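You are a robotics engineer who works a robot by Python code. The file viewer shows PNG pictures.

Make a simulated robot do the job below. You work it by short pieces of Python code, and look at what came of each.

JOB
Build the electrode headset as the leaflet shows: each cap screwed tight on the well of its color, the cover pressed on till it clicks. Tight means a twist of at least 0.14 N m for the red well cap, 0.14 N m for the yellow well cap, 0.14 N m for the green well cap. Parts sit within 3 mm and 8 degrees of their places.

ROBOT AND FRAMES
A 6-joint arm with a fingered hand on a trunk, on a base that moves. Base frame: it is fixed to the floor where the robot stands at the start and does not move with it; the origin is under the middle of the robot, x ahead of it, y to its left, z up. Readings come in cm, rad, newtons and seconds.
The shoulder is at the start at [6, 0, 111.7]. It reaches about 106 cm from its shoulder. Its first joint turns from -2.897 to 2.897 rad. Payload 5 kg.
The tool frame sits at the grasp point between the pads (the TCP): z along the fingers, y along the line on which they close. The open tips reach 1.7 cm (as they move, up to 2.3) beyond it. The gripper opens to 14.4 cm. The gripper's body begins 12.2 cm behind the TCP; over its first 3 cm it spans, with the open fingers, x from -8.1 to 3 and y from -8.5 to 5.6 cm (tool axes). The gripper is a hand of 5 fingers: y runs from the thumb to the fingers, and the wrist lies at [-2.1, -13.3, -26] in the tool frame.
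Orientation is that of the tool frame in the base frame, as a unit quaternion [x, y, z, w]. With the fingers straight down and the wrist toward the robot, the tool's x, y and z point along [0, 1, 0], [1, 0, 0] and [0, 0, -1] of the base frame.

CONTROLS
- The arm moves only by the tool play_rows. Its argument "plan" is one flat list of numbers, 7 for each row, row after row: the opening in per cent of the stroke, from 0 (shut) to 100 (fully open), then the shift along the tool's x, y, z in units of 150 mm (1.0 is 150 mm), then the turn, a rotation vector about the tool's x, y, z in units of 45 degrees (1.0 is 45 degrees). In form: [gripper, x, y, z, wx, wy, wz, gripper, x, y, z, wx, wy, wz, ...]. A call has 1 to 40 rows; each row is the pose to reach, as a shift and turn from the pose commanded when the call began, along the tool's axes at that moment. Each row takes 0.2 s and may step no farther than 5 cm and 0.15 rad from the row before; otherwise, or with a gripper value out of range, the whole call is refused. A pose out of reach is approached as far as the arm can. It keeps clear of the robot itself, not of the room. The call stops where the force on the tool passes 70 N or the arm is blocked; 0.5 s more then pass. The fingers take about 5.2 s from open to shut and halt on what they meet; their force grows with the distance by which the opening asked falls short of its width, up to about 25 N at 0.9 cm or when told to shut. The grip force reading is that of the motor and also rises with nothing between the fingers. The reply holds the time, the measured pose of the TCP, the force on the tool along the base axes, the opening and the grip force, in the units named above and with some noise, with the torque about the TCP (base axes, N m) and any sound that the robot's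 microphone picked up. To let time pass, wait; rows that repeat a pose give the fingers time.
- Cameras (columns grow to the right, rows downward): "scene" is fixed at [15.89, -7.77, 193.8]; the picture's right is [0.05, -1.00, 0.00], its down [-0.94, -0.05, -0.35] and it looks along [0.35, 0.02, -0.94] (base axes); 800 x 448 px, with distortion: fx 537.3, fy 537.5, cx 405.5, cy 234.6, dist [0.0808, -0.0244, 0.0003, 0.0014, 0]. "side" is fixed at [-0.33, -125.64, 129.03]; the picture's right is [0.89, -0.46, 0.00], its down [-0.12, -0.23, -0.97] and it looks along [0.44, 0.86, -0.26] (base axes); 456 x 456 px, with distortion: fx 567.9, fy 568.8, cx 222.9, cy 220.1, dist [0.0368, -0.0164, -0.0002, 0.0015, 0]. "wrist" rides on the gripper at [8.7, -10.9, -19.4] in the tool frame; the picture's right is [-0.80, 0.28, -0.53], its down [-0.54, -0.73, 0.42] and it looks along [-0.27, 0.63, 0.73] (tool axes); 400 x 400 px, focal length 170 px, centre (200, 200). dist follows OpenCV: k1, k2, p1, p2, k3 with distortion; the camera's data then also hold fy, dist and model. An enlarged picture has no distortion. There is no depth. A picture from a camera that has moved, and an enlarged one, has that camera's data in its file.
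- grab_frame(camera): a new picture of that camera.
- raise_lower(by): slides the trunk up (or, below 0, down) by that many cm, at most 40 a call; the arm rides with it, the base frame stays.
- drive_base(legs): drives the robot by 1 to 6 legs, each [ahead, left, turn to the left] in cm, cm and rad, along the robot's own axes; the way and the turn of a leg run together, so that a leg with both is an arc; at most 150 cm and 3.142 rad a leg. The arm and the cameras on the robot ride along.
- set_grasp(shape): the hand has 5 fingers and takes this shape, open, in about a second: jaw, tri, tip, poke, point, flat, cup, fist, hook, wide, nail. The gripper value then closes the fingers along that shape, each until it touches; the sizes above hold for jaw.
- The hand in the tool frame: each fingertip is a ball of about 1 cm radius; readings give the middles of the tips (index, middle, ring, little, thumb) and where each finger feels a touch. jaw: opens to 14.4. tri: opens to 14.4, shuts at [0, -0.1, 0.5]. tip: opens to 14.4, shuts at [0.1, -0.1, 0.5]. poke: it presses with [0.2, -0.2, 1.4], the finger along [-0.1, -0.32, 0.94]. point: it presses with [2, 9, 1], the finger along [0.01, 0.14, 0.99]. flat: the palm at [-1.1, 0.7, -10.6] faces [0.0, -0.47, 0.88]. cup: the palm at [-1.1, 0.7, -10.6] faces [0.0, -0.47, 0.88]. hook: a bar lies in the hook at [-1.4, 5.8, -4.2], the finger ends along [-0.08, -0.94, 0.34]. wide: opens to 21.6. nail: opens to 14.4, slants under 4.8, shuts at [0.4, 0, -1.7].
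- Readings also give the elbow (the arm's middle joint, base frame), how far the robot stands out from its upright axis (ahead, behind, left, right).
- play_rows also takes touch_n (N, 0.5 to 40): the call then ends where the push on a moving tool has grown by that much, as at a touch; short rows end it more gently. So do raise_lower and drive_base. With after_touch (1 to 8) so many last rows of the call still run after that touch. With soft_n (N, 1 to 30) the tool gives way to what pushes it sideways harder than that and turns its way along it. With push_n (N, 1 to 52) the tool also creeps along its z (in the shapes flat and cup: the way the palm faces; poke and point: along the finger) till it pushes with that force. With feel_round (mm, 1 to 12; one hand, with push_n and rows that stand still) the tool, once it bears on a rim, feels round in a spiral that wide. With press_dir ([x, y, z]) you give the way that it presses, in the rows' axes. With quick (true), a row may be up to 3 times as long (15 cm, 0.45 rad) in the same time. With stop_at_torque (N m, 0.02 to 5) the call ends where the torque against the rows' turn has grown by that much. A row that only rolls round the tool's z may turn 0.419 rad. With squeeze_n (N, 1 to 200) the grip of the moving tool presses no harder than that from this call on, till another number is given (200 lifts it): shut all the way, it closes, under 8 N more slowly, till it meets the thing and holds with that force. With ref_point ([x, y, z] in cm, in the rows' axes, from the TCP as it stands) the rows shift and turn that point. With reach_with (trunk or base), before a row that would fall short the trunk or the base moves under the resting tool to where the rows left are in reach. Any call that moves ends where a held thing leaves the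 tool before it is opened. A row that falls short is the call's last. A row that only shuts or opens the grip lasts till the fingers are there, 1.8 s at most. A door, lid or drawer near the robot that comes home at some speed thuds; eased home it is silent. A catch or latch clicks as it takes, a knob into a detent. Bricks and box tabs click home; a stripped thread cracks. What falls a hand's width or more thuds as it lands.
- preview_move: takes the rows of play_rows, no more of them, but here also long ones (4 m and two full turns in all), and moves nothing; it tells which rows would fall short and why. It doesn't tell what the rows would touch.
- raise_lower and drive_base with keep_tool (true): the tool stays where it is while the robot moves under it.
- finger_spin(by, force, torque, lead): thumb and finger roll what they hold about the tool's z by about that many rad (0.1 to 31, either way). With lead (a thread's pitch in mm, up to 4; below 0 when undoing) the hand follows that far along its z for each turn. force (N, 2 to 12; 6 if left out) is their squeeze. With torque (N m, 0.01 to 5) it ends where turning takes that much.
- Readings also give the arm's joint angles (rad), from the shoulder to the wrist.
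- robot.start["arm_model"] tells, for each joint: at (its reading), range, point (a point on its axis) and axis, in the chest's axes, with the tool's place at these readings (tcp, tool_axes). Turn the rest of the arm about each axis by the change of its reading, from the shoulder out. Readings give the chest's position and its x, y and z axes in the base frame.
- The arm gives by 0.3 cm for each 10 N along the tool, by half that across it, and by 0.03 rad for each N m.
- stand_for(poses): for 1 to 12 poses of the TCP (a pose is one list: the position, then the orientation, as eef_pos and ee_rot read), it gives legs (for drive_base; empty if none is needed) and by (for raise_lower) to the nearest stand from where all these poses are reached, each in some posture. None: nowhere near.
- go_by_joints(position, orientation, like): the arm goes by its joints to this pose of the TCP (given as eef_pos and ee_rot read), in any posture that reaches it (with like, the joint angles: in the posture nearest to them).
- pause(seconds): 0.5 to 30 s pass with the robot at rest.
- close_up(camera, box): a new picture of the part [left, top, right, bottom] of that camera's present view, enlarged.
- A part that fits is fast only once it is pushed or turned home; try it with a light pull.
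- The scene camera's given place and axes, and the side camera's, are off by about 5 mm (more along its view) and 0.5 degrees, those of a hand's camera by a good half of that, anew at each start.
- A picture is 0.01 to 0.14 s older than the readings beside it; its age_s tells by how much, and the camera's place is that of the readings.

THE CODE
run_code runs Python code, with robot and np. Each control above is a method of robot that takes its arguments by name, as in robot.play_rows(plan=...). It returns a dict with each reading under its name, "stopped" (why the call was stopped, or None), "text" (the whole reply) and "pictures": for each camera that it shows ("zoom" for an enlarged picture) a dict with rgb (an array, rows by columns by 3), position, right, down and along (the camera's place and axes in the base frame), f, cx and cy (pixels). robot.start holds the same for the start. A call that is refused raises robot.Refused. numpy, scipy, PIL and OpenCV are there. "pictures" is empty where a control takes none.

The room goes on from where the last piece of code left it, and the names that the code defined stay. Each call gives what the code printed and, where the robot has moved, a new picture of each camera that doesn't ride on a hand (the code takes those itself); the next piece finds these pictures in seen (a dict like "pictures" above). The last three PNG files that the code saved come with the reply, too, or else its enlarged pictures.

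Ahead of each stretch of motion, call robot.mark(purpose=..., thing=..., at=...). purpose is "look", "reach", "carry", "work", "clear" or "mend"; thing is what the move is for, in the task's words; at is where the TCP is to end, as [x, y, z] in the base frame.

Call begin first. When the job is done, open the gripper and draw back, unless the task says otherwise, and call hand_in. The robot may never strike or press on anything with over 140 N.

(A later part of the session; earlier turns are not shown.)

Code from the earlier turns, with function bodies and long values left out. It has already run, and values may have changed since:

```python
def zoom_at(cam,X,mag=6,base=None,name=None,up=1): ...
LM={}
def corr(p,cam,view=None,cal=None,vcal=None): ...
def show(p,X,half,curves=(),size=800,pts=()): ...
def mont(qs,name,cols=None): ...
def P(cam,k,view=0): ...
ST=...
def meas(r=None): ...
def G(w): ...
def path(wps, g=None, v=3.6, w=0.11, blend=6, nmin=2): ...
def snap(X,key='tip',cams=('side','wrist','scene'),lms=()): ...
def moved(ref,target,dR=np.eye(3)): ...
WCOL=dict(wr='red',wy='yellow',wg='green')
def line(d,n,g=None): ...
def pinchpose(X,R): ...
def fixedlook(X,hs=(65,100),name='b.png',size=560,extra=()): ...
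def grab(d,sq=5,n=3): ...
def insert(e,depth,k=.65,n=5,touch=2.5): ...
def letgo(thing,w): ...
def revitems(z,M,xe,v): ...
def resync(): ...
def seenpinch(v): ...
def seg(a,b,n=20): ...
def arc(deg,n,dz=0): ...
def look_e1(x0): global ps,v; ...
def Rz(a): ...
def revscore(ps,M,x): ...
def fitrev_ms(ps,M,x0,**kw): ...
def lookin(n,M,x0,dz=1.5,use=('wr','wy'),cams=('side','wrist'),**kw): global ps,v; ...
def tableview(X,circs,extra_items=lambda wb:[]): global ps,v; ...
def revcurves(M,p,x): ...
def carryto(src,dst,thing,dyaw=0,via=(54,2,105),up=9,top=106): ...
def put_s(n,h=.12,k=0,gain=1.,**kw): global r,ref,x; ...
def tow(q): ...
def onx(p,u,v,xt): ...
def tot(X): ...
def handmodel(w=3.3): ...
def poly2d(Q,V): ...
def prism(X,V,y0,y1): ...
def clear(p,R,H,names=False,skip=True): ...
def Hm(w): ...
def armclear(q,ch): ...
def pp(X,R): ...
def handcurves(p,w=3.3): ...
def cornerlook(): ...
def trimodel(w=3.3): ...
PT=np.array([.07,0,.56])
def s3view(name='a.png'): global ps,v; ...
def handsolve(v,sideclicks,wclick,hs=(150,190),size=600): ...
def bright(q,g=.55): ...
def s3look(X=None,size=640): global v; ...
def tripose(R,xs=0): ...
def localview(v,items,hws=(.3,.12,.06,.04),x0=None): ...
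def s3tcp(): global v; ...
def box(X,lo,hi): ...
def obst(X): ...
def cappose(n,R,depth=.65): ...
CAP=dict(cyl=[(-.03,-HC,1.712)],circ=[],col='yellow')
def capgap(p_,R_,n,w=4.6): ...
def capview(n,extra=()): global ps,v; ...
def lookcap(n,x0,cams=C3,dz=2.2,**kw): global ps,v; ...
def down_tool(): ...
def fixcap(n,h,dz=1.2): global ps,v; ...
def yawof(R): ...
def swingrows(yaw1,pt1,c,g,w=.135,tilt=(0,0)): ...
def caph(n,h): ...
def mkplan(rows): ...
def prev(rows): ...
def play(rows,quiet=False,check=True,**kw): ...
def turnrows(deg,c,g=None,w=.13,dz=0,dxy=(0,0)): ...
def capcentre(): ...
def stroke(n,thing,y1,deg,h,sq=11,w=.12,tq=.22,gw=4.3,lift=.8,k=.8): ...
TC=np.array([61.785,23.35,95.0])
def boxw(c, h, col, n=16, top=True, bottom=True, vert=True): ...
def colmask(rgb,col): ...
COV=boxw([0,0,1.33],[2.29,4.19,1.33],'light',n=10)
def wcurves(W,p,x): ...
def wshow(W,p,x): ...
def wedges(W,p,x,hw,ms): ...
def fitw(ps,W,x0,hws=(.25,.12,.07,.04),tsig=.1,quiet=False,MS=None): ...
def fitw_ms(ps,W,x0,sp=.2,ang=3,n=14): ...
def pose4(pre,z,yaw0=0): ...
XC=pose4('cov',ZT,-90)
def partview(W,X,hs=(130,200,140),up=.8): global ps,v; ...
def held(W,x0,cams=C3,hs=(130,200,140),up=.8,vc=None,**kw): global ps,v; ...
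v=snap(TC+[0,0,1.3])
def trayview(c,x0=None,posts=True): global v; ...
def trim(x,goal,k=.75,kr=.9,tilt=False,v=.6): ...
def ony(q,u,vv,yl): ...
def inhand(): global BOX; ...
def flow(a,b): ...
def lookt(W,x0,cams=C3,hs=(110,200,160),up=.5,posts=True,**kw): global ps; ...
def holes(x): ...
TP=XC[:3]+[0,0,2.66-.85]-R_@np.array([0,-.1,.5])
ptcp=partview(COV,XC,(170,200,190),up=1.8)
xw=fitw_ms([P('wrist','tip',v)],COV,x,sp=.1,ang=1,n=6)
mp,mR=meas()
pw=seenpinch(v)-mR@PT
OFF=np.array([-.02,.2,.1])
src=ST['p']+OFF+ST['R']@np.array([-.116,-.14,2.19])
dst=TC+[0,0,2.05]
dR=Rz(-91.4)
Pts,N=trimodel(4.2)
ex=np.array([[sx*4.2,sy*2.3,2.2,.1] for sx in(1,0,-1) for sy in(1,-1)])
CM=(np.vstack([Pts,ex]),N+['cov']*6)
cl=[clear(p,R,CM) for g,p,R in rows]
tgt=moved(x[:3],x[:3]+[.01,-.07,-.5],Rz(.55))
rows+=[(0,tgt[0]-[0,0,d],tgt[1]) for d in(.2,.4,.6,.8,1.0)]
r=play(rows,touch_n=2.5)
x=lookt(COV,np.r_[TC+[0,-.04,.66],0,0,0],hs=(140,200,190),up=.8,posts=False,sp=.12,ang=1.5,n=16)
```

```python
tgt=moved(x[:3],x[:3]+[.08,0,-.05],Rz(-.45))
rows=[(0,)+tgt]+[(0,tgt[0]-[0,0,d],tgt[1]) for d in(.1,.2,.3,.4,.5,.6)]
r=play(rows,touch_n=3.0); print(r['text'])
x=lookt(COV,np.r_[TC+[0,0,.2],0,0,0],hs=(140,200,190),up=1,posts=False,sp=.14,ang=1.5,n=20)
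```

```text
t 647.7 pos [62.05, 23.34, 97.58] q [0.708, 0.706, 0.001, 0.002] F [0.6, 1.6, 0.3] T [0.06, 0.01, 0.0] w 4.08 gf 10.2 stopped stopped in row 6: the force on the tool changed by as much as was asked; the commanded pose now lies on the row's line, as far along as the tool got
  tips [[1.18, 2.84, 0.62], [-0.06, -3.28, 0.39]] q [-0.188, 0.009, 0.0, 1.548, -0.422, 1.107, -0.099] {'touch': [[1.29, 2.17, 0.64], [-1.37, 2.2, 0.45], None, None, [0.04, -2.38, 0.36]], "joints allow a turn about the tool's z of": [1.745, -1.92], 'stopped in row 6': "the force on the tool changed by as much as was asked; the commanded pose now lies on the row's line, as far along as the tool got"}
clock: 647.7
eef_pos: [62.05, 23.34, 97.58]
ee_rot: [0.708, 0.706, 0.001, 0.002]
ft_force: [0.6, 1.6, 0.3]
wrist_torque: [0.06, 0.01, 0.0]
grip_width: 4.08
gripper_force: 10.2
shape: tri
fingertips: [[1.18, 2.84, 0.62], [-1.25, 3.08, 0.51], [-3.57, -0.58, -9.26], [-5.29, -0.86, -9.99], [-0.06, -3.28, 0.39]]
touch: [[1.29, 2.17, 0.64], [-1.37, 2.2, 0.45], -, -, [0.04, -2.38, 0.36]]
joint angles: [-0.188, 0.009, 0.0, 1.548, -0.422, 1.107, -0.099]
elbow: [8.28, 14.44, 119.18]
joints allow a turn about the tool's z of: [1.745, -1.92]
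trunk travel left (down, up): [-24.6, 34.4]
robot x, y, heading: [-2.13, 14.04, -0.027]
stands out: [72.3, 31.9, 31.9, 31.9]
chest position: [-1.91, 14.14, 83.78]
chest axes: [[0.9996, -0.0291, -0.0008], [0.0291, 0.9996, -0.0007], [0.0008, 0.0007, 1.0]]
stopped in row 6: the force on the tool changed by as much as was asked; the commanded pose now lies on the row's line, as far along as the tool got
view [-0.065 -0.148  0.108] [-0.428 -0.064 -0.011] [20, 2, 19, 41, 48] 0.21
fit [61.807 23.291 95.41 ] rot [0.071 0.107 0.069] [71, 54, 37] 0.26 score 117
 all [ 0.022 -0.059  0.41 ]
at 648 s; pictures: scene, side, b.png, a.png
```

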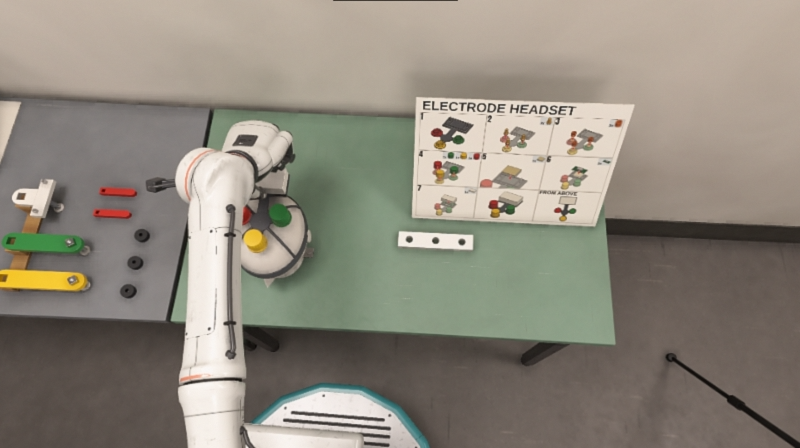

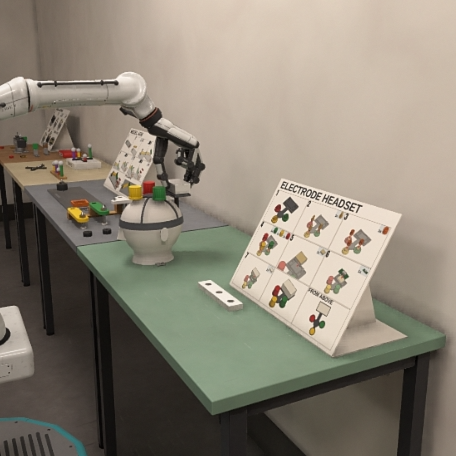

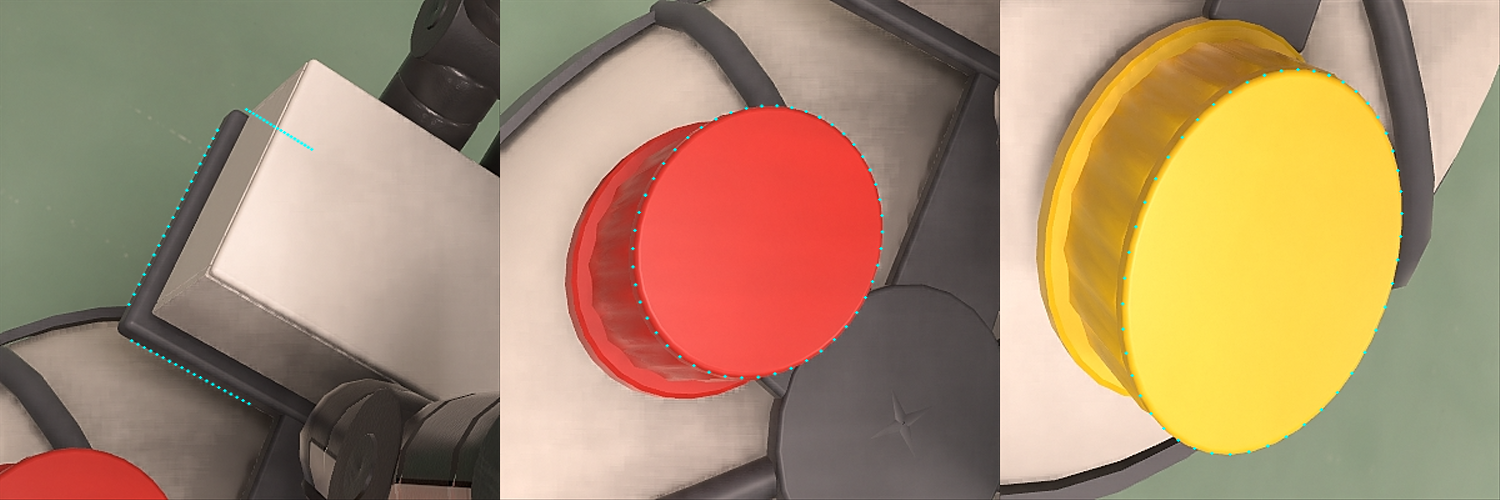

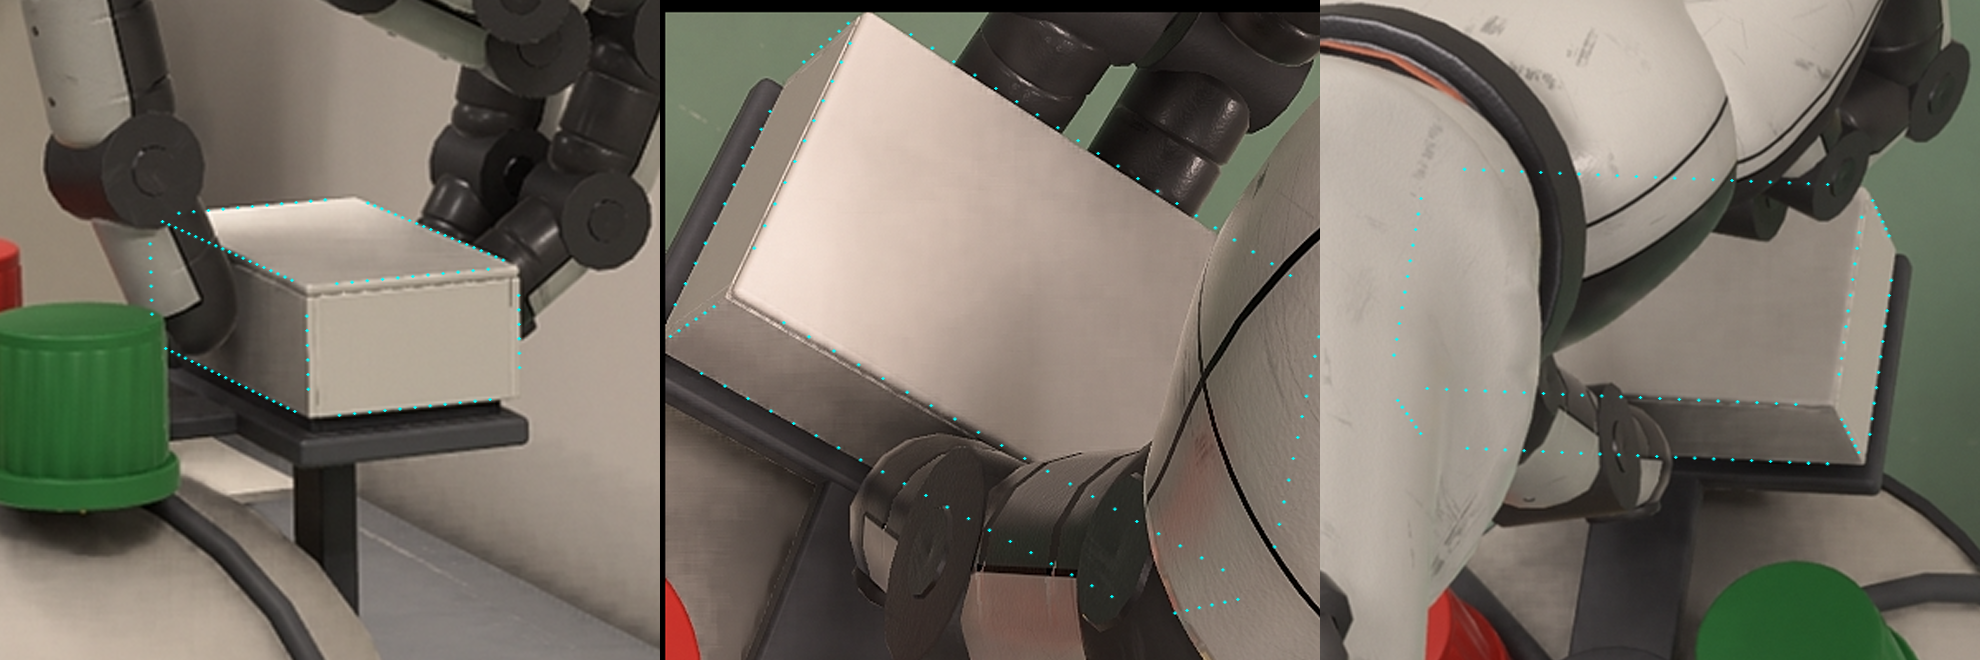

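```python
robot.mark(purpose='work',thing='cover',at=list(ST['p']-[0,0,.4]))
p_=ST['p']+[0,.04,0]
r=play([(0,p_,ST['R'])]*10,push_n=12,squeeze_n=22,press_dir=down_tool()); print(r['text'])
x=lookt(COV,np.r_[TC+[0,0,.2],0,0,0],hs=(140,200,190),up=1,posts=False,sp=.16,ang=1.5,n=20)
```

```text
t 649.8 pos [62.08, 23.34, 97.46] q [0.708, 0.706, 0.0, 0.002] F [1.3, -1.0, 11.5] T [-0.01, 0.27, -0.05] w 4.07 gf 22.2 stopped None
  tips [[1.18, 2.84, 0.62], [-0.01, -3.26, 0.43]] q [-0.19, 0.009, 0.0, 1.552, -0.424, 1.103, -0.093] {'mean force': [0.58, -0.01, 11.53], 'touch': [[1.15, 2.23, 0.53], [-1.21, 2.2, 0.53], None, None, [0.01, -2.35, 0.42]], "joints allow a turn about the tool's z of": [1.745, -1.92]}
clock: 649.8
eef_pos: [62.08, 23.34, 97.46]
ee_rot: [0.708, 0.706, 0.0, 0.002]
ft_force: [1.3, -1.0, 11.5]
mean force: [0.58, -0.01, 11.53]
wrist_torque: [-0.01, 0.27, -0.05]
grip_width: 4.07
gripper_force: 22.2
shape: tri
fingertips: [[1.18, 2.84, 0.62], [-1.17, 3.07, 0.51], [-3.57, -0.58, -9.26], [-5.35, -0.64, -9.91], [-0.01, -3.26, 0.43]]
touch: [[1.15, 2.23, 0.53], [-1.21, 2.2, 0.53], -, -, [0.01, -2.35, 0.42]]
joint angles: [-0.19, 0.009, 0.0, 1.552, -0.424, 1.103, -0.093]
elbow: [8.28, 14.44, 119.18]
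joints allow a turn about the tool's z of: [1.745, -1.92]
trunk travel left (down, up): [-24.6, 34.4]
robot x, y, heading: [-2.13, 14.04, -0.027]
stands out: [72.2, 31.9, 31.9, 31.9]
chest position: [-1.95, 14.12, 83.78]
chest axes: [[0.9996, -0.0291, -0.0003], [0.0291, 0.9996, -0.0005], [0.0003, 0.0005, 1.0]]
view [-0.025 -0.134  0.035] [-0.412 -0.066 -0.006] [20, 4, 20, 44, 50] 0.2
fit [61.801 23.301 95.356] rot [0.027 1.483 0.136] [73, 58, 46] 0.28 score 123
 all [ 0.016 -0.049  0.356]
at 650 s; pictures: scene, side, b.png, a.png
```

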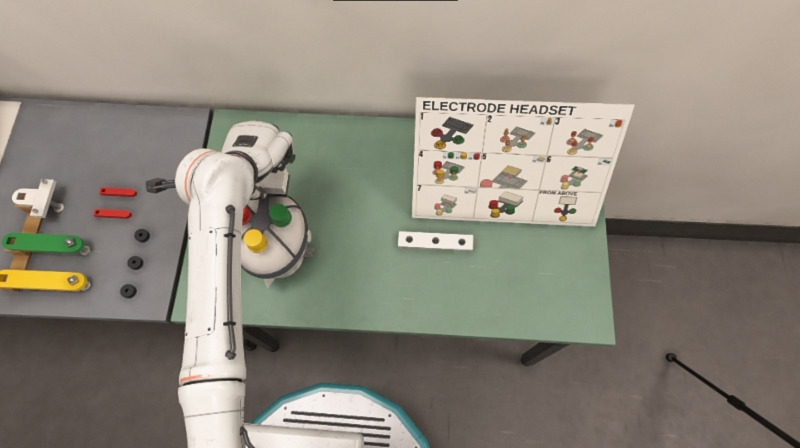

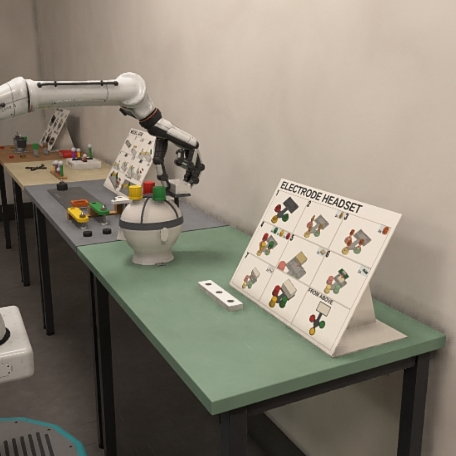

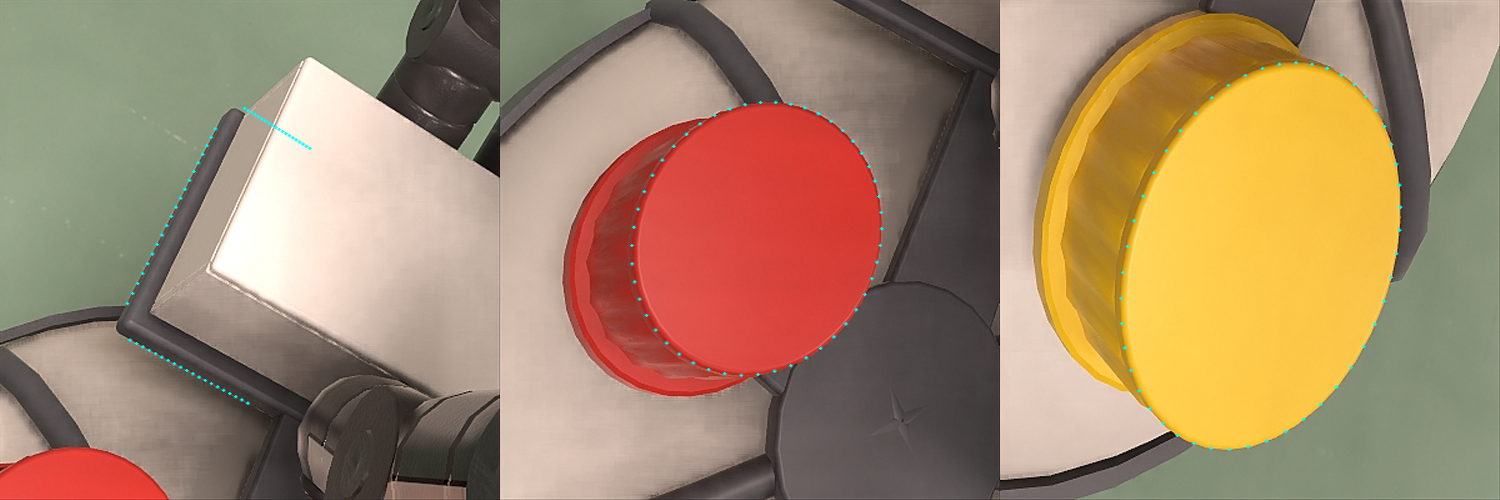

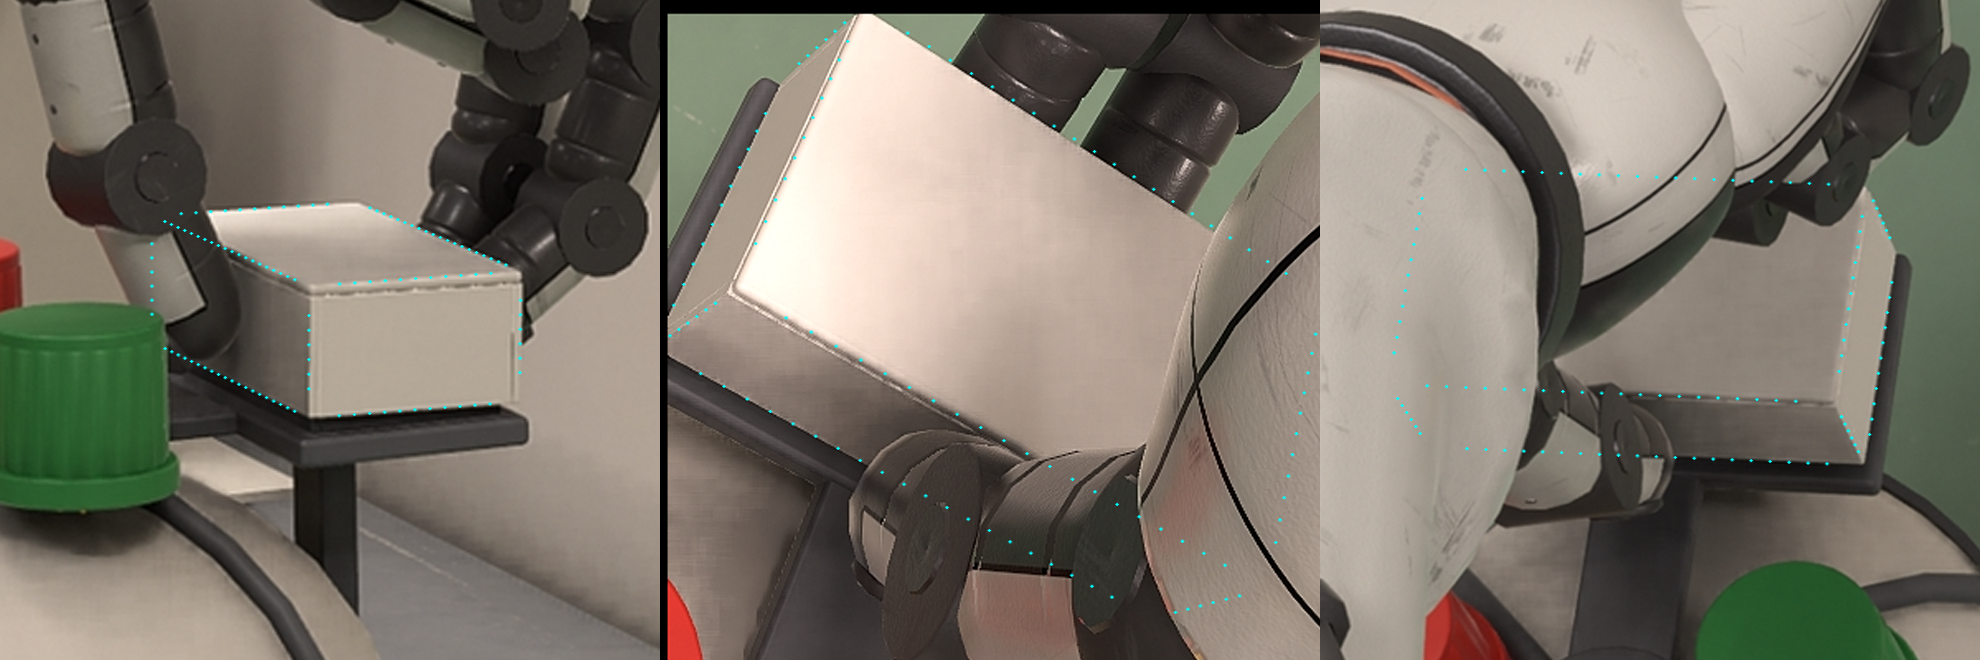

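```python
rows=[(0,ST['p'],ST['R'])]*3+line([-.12,0,0],4); rows+=[rows[-1]]*3
r=play(rows,push_n=3,press_dir=down_tool()); print([ (k,r[k]) for k in r if 'sound' in k or 'hear' in k])
x=lookt(COV,np.r_[TC+[-.05,-.04,.2],0,0,0],hs=(140,200,190),up=1,posts=False,sp=.16,ang=1.5,n=20)
```

```text
t 652.3 pos [62.09, 23.26, 97.08] q [0.708, 0.706, 0.001, 0.003] F [0.6, -0.5, 1.5] T [-0.01, -0.05, 0.01] w 3.96 gf 21.9 stopped None
  tips [[1.32, 2.92, 0.46], [0.11, -3.21, 0.42]] q [-0.19, 0.003, 0.0, 1.564, -0.421, 1.091, -0.091] {'mean force': [0.32, -0.25, 1.33], 'touch': [[1.31, 2.22, 0.51], [-1.27, 2.21, 0.59], None, None, [0.2, -2.39, 0.47]], "joints allow a turn about the tool's z of": [1.745, -1.92], 'heard': 'snap'}
[('heard', 'snap')]
view [ 0.338 -0.034 -0.089] [ 0.133 -1.522 -0.013] [20, 1, 19, 19, 49] 0.31
fit [61.732 23.347 95.047] rot [ 0.011  0.189 -0.546] [72, 39, 42] 0.26 score 104
 all [-0.053 -0.003  0.047]
at 652 s; pictures: scene, side, b.png, a.png
```

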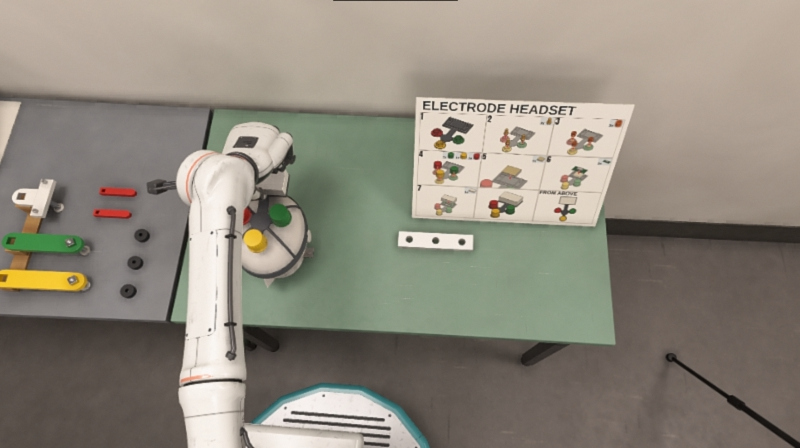

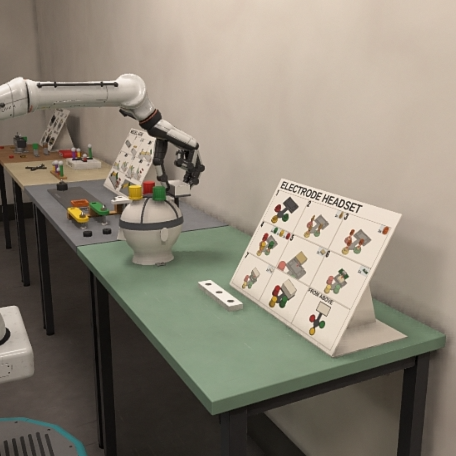

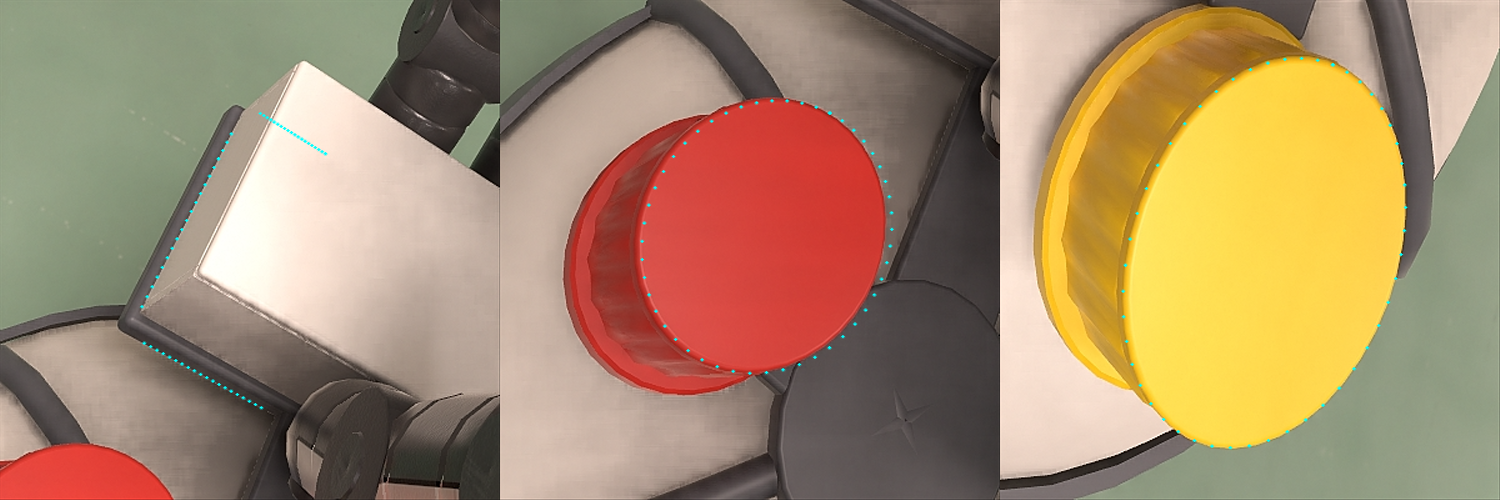

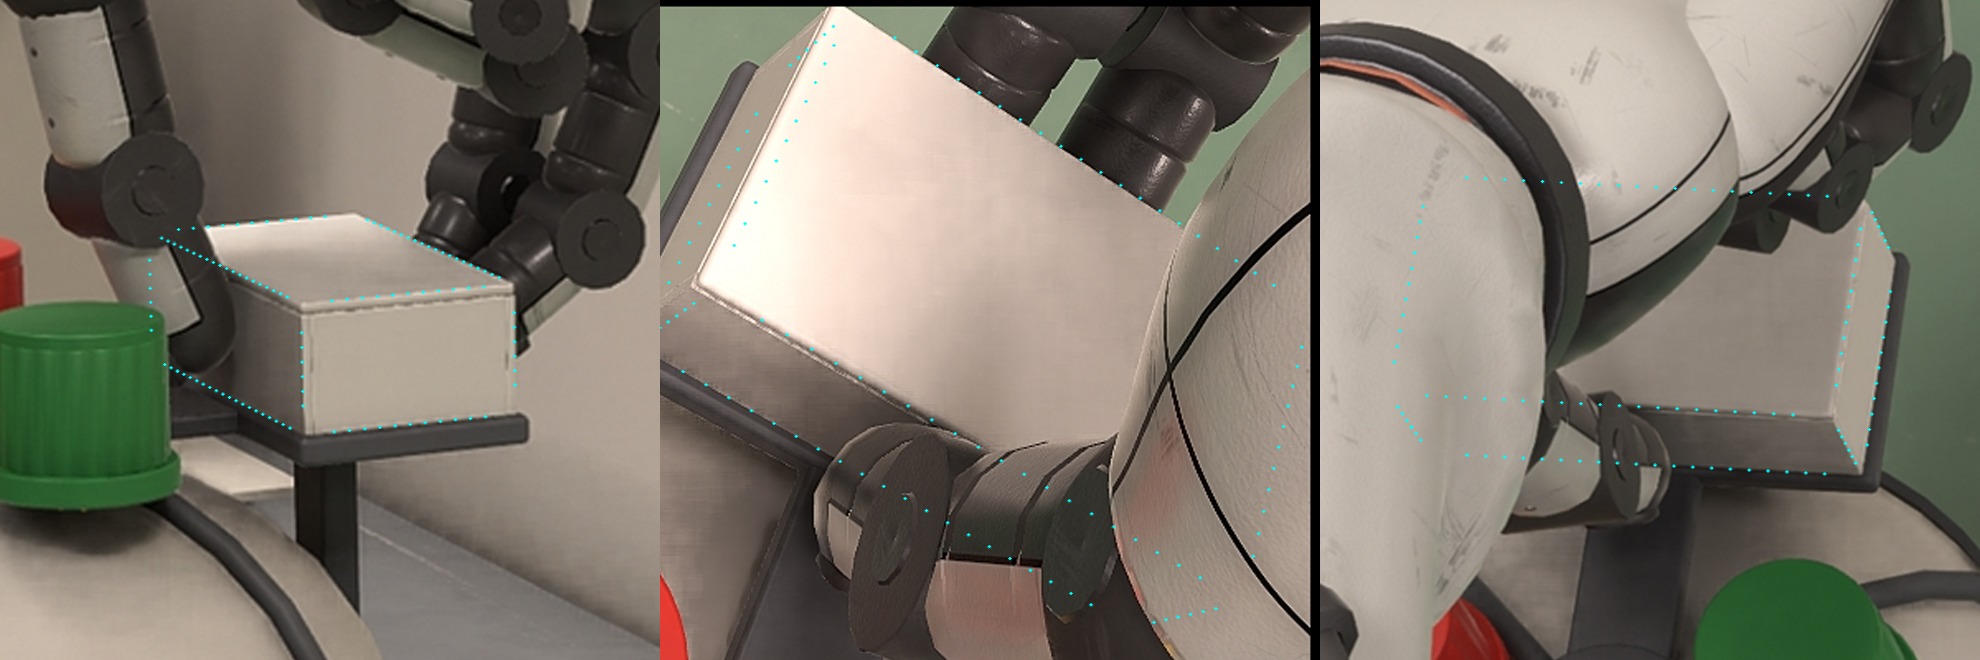

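```python
r=play([(0,ST['p'],ST['R'])]*6,push_n=14,press_dir=down_tool()); print('heard',r.get('heard'))
def covfix():
    global v
    v=snap(TC+[0,0,1.2]); ps=[P(c,'tip',v) for c in('side','scene')]; x=fitw_ms(ps,COV,np.r_[TC+[0,0,.05],0,0,0],sp=.1,ang=.7,n=8); print('cover',x[:3]-TC)
    mont([show(p,TC+[0,0,1.2],h,wshow(COV,p,x),800) for p,h in zip(ps,(130,190))],'a.png'); return x
covfix()
r=play([(0,ST['p'],ST['R'])]*5,push_n=1,press_dir=down_tool()); print('heard',r.get('heard'))
rows=line([0,0,.13],2); r=play(rows+[rows[-1]]*3); print('heard',r.get('heard'))
x=covfix()
```

```text
t 653.7 pos [62.1, 23.31, 97.0] q [0.708, 0.706, 0.002, 0.003] F [1.7, -0.9, 13.6] T [-0.02, 0.08, -0.03] w 4.02 gf 22.2 stopped None
  tips [[1.32, 2.92, 0.46], [0.11, -3.21, 0.42]] q [-0.19, 0.002, 0.0, 1.569, -0.421, 1.082, -0.084] {'mean force': [1.4, -1.29, 11.15], 'touch': [[1.27, 2.16, 0.5], [-1.3, 2.23, 0.5], None, None, [0.04, -2.41, 0.43]], "joints allow a turn about the tool's z of": [1.745, -1.92]}
heard None
fit [61.777 23.364 95.03 ] rot [ 0.012 -0.001 -0.774] [73, 37] 0.21 score 88
cover [-0.008  0.014  0.03 ]
t 655.1 pos [62.04, 23.25, 97.12] q [0.708, 0.706, 0.0, 0.003] F [0.9, -2.1, 0.0] T [0.01, -0.02, -0.07] w 3.94 gf 22.3 stopped None
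  tips [[1.32, 2.92, 0.46], [0.11, -3.21, 0.42]] q [-0.192, 0.005, 0.0, 1.562, -0.422, 1.094, -0.089] {'mean force': [1.41, -1.66, 3.0], 'touch': [[1.32, 2.26, 0.47], [-1.11, 2.2, 0.54], None, None, [0.06, -2.35, 0.36]], "joints allow a turn about the tool's z of": [1.745, -1.92]}
heard None
t 656.2 pos [62.04, 23.23, 97.15] q [0.709, 0.706, 0.0, 0.003] F [0.7, 0.2, -3.2] T [-0.04, -0.04, -0.11] w 3.88 gf 22.0 stopped None
  tips [[1.32, 2.92, 0.46], [0.11, -3.21, 0.42]] q [-0.19, 0.005, 0.0, 1.56, -0.424, 1.096, -0.087] {'mean force': [0.61, 0.07, -2.68], 'touch': [[1.27, 2.13, 0.5], [-1.17, 2.25, 0.47], None, None, [0.14, -2.41, 0.4]], "joints allow a turn about the tool's z of": [1.745, -1.92]}
heard None
fit [61.764 23.359 95.035] rot [ 0.02   0.012 -0.679] [70, 42] 0.24 score 87
cover [-0.021  0.009  0.035]
at 656 s; pictures: scene, side, a.png
```

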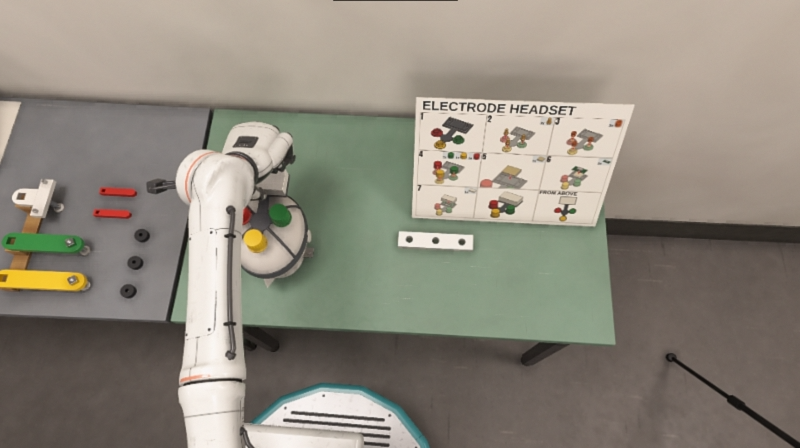

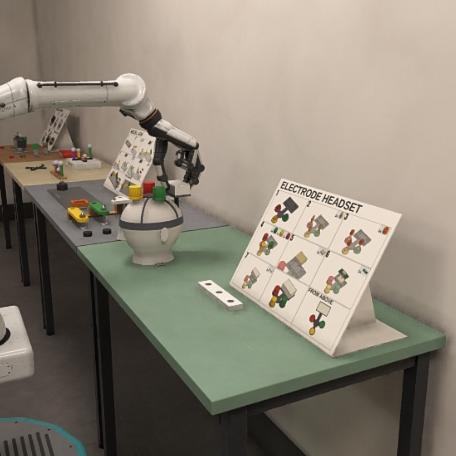

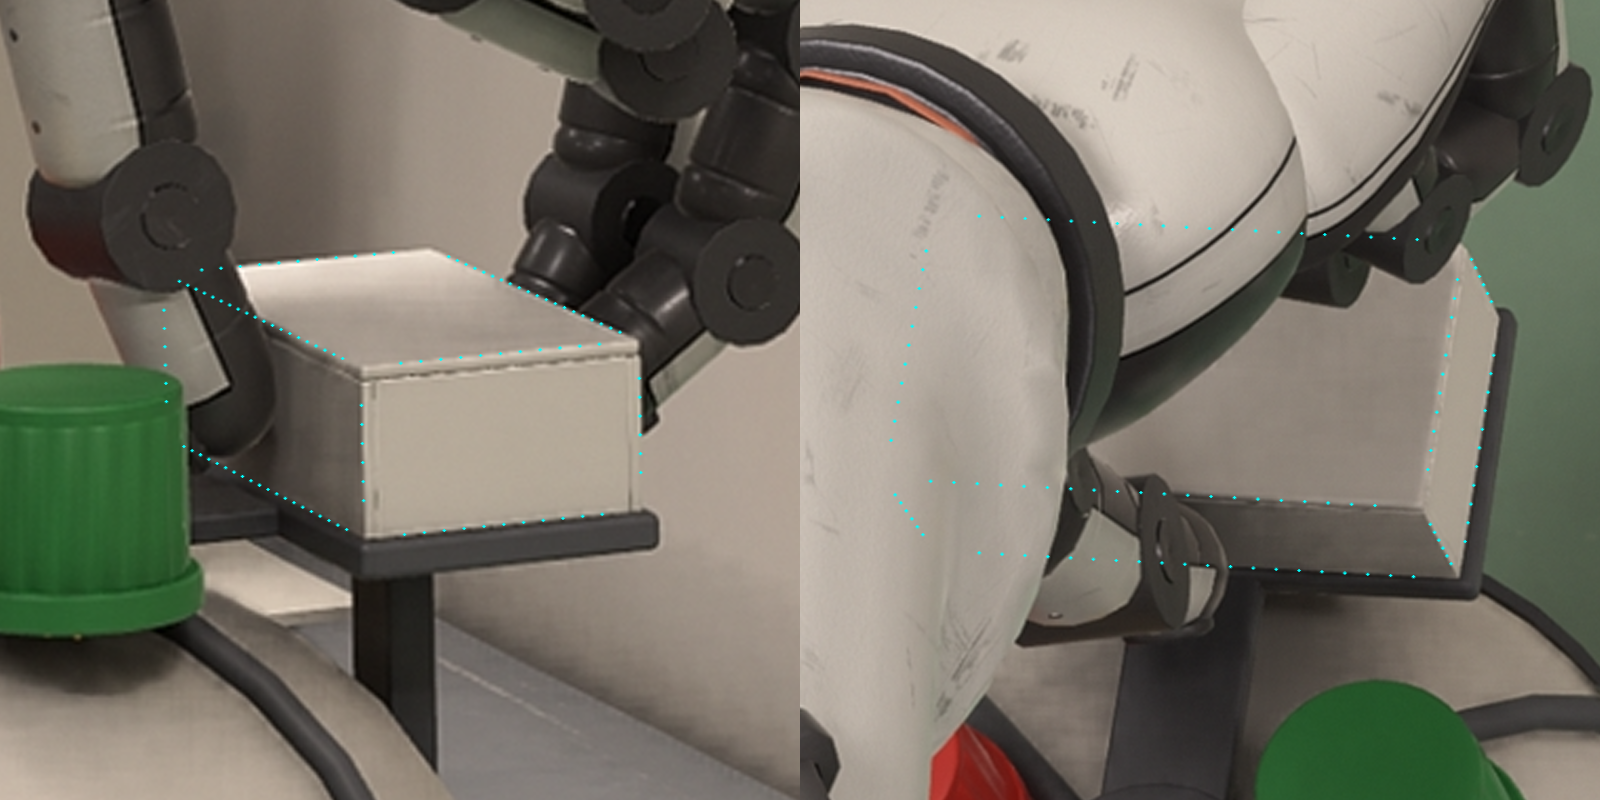

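```python
letgo('cover',5.8); print(ST['r'].get('heard')); resync()
end=np.array([54,-2,108.]); robot.mark(purpose='clear',thing='cover',at=list(end))
rows=path([(ST['p']+[0,0,9],ST['R']),(end,ST['R'])],blend=8,v=3.0)
rows=[(G(5.8) if i<4 else 100,p,R) for i,(g,p,R) in enumerate(rows)]
print([clear(p,R,trimodel(5.8 if g<100 else 13)) for g,p,R in rows])
r=play(rows+[rows[-1]]); print(r.get('heard'))
x=covfix()
for n in WCOL:
    M=dict(CAP,col=WCOL[n]); zs=[corr(zoom_at(c,LM[n]),c) for c in('side','scene')]; xx=fitrev_ms(zs,M,np.r_[LM[n]+[0,0,1.8],0,0]); print(n,xx[:3]-LM[n])
zs=fixedlook(np.array([56,23.4,96.]),hs=(195,330),size=900)
```

```text
None
[-2.15, -0.78, 1.41, 3.93, 5.61, 6.47, 6.7, 7.3, 8.36, 9.0, 9.0, 9.0, 9.0, 9.0, 9.0, 9.0]
t 661.5 pos [54.17, -2.19, 107.72] q [0.707, 0.707, 0.001, 0.003] F [-0.1, -0.7, -1.1] T [0.06, -0.03, -0.01] w 13.74 gf 0.1 stopped None
  tips [[1.19, 8.22, 0.51], [-0.02, -8.32, 0.28]] q [0.433, -0.049, 0.0, 1.356, -0.141, 1.48, -0.897] {"joints allow a turn about the tool's z of": [1.92, -1.222]}
None
fit [61.784 23.364 95.024] rot [ 0.032 -0.121 -0.673] [107, 109] 0.25 score 173
cover [-0.001  0.014  0.024]
rev [54.787 27.372 97.823] tilt [0.052 0.013] [115, 138] 0.29
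wr [-0.008 -0.01   1.818]
rev [49.283 23.41  97.822] tilt [ 0.177 -0.128] [136, 126] 0.26
wy [-0.007  0.003  1.818]
rev [54.792 19.406 97.786] tilt [-0.212  0.463] [89, 119] 0.3
wg [0.02  0.021 1.782]
at 670 s; pictures: scene, side, a.png, b.png
```

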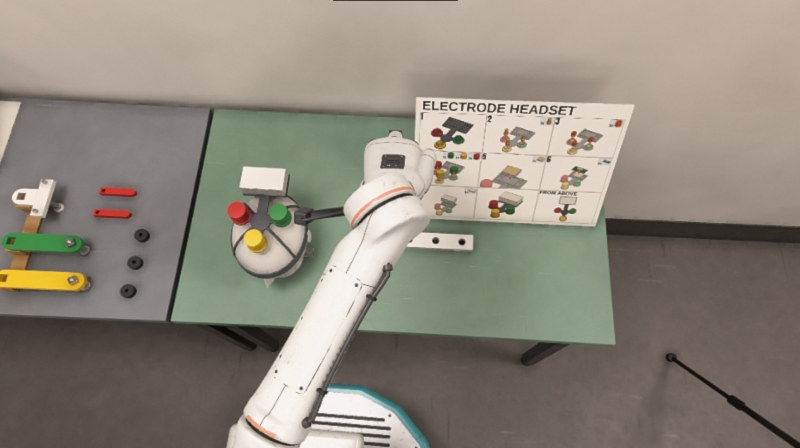

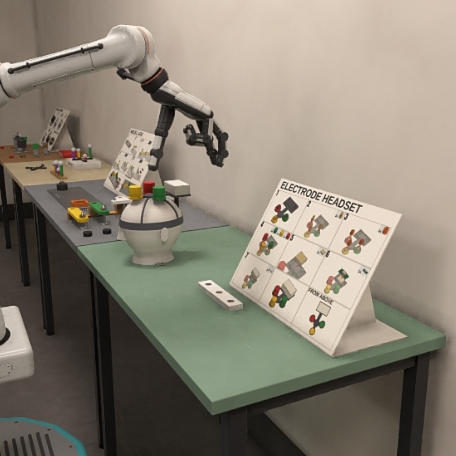

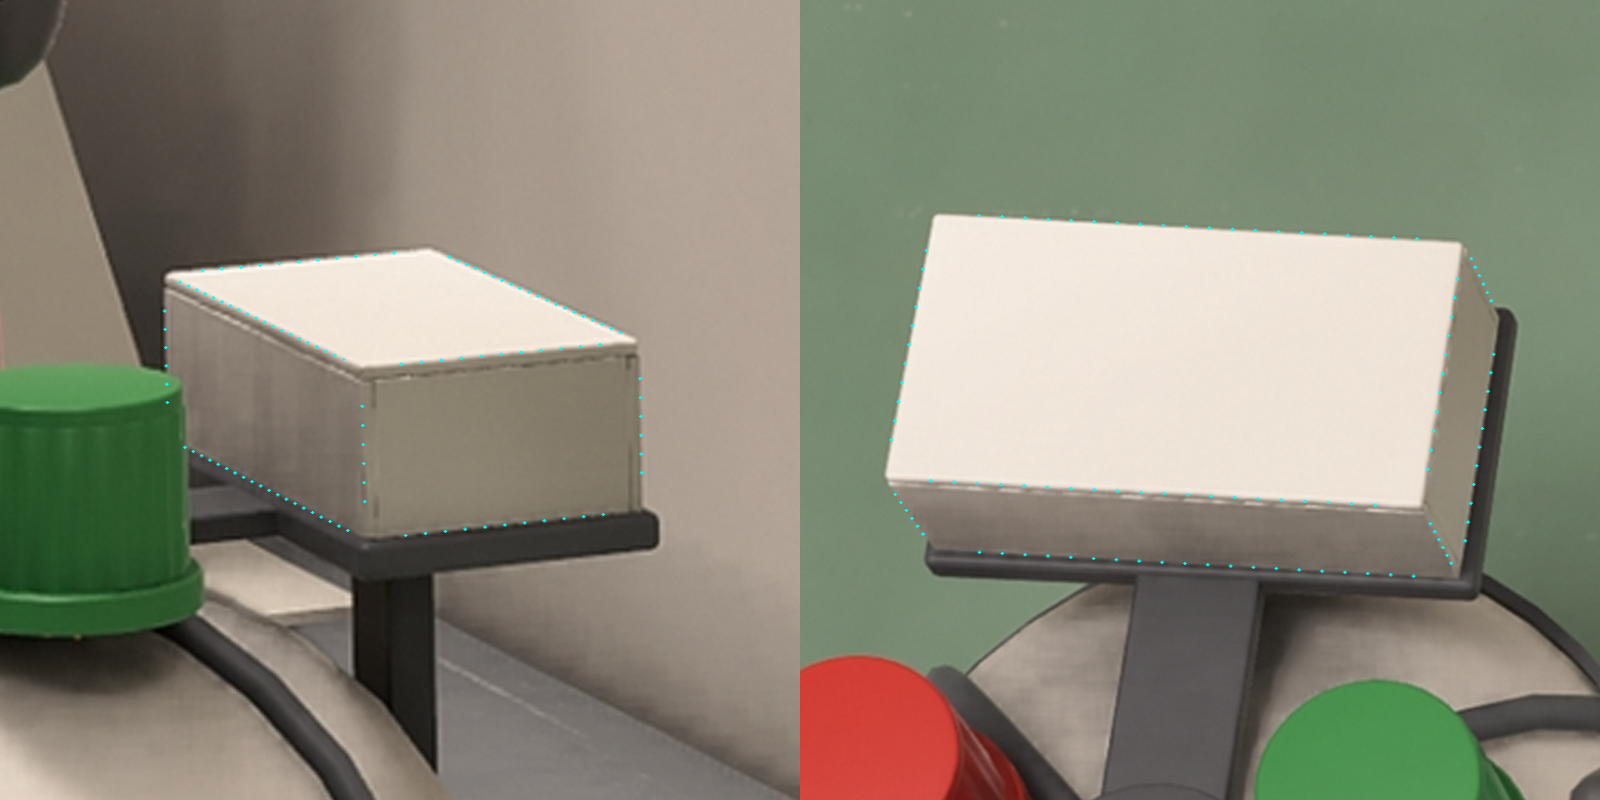

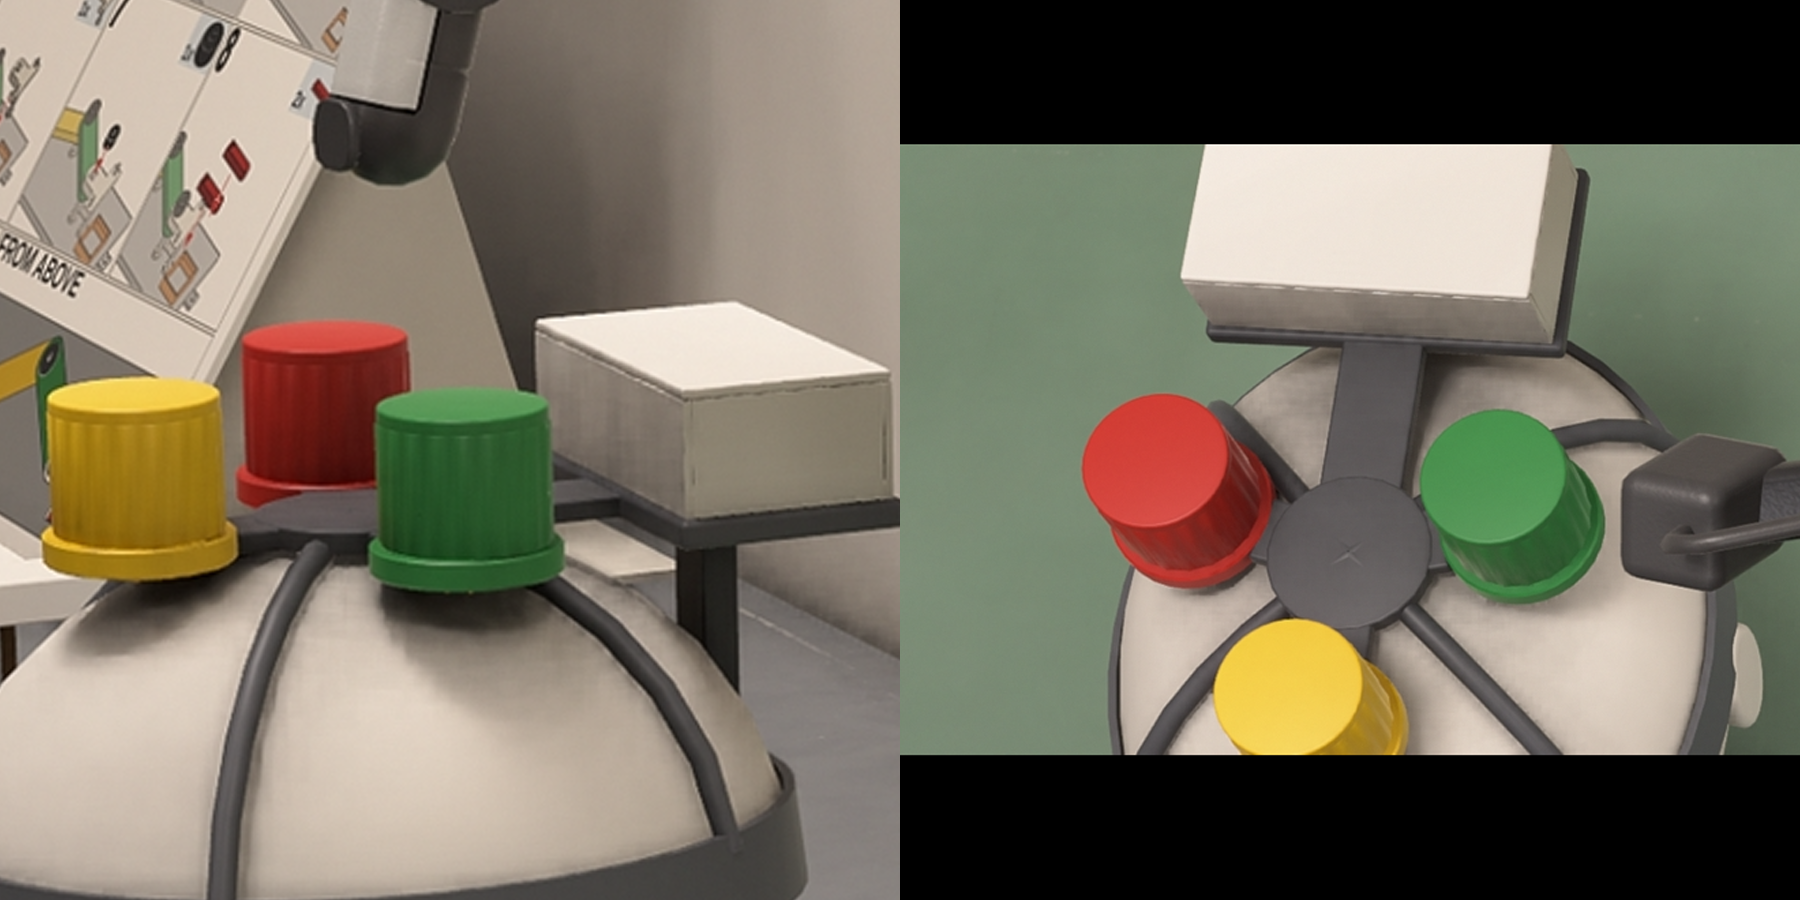

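Request:
hand_in()

```text
Handed in.
```

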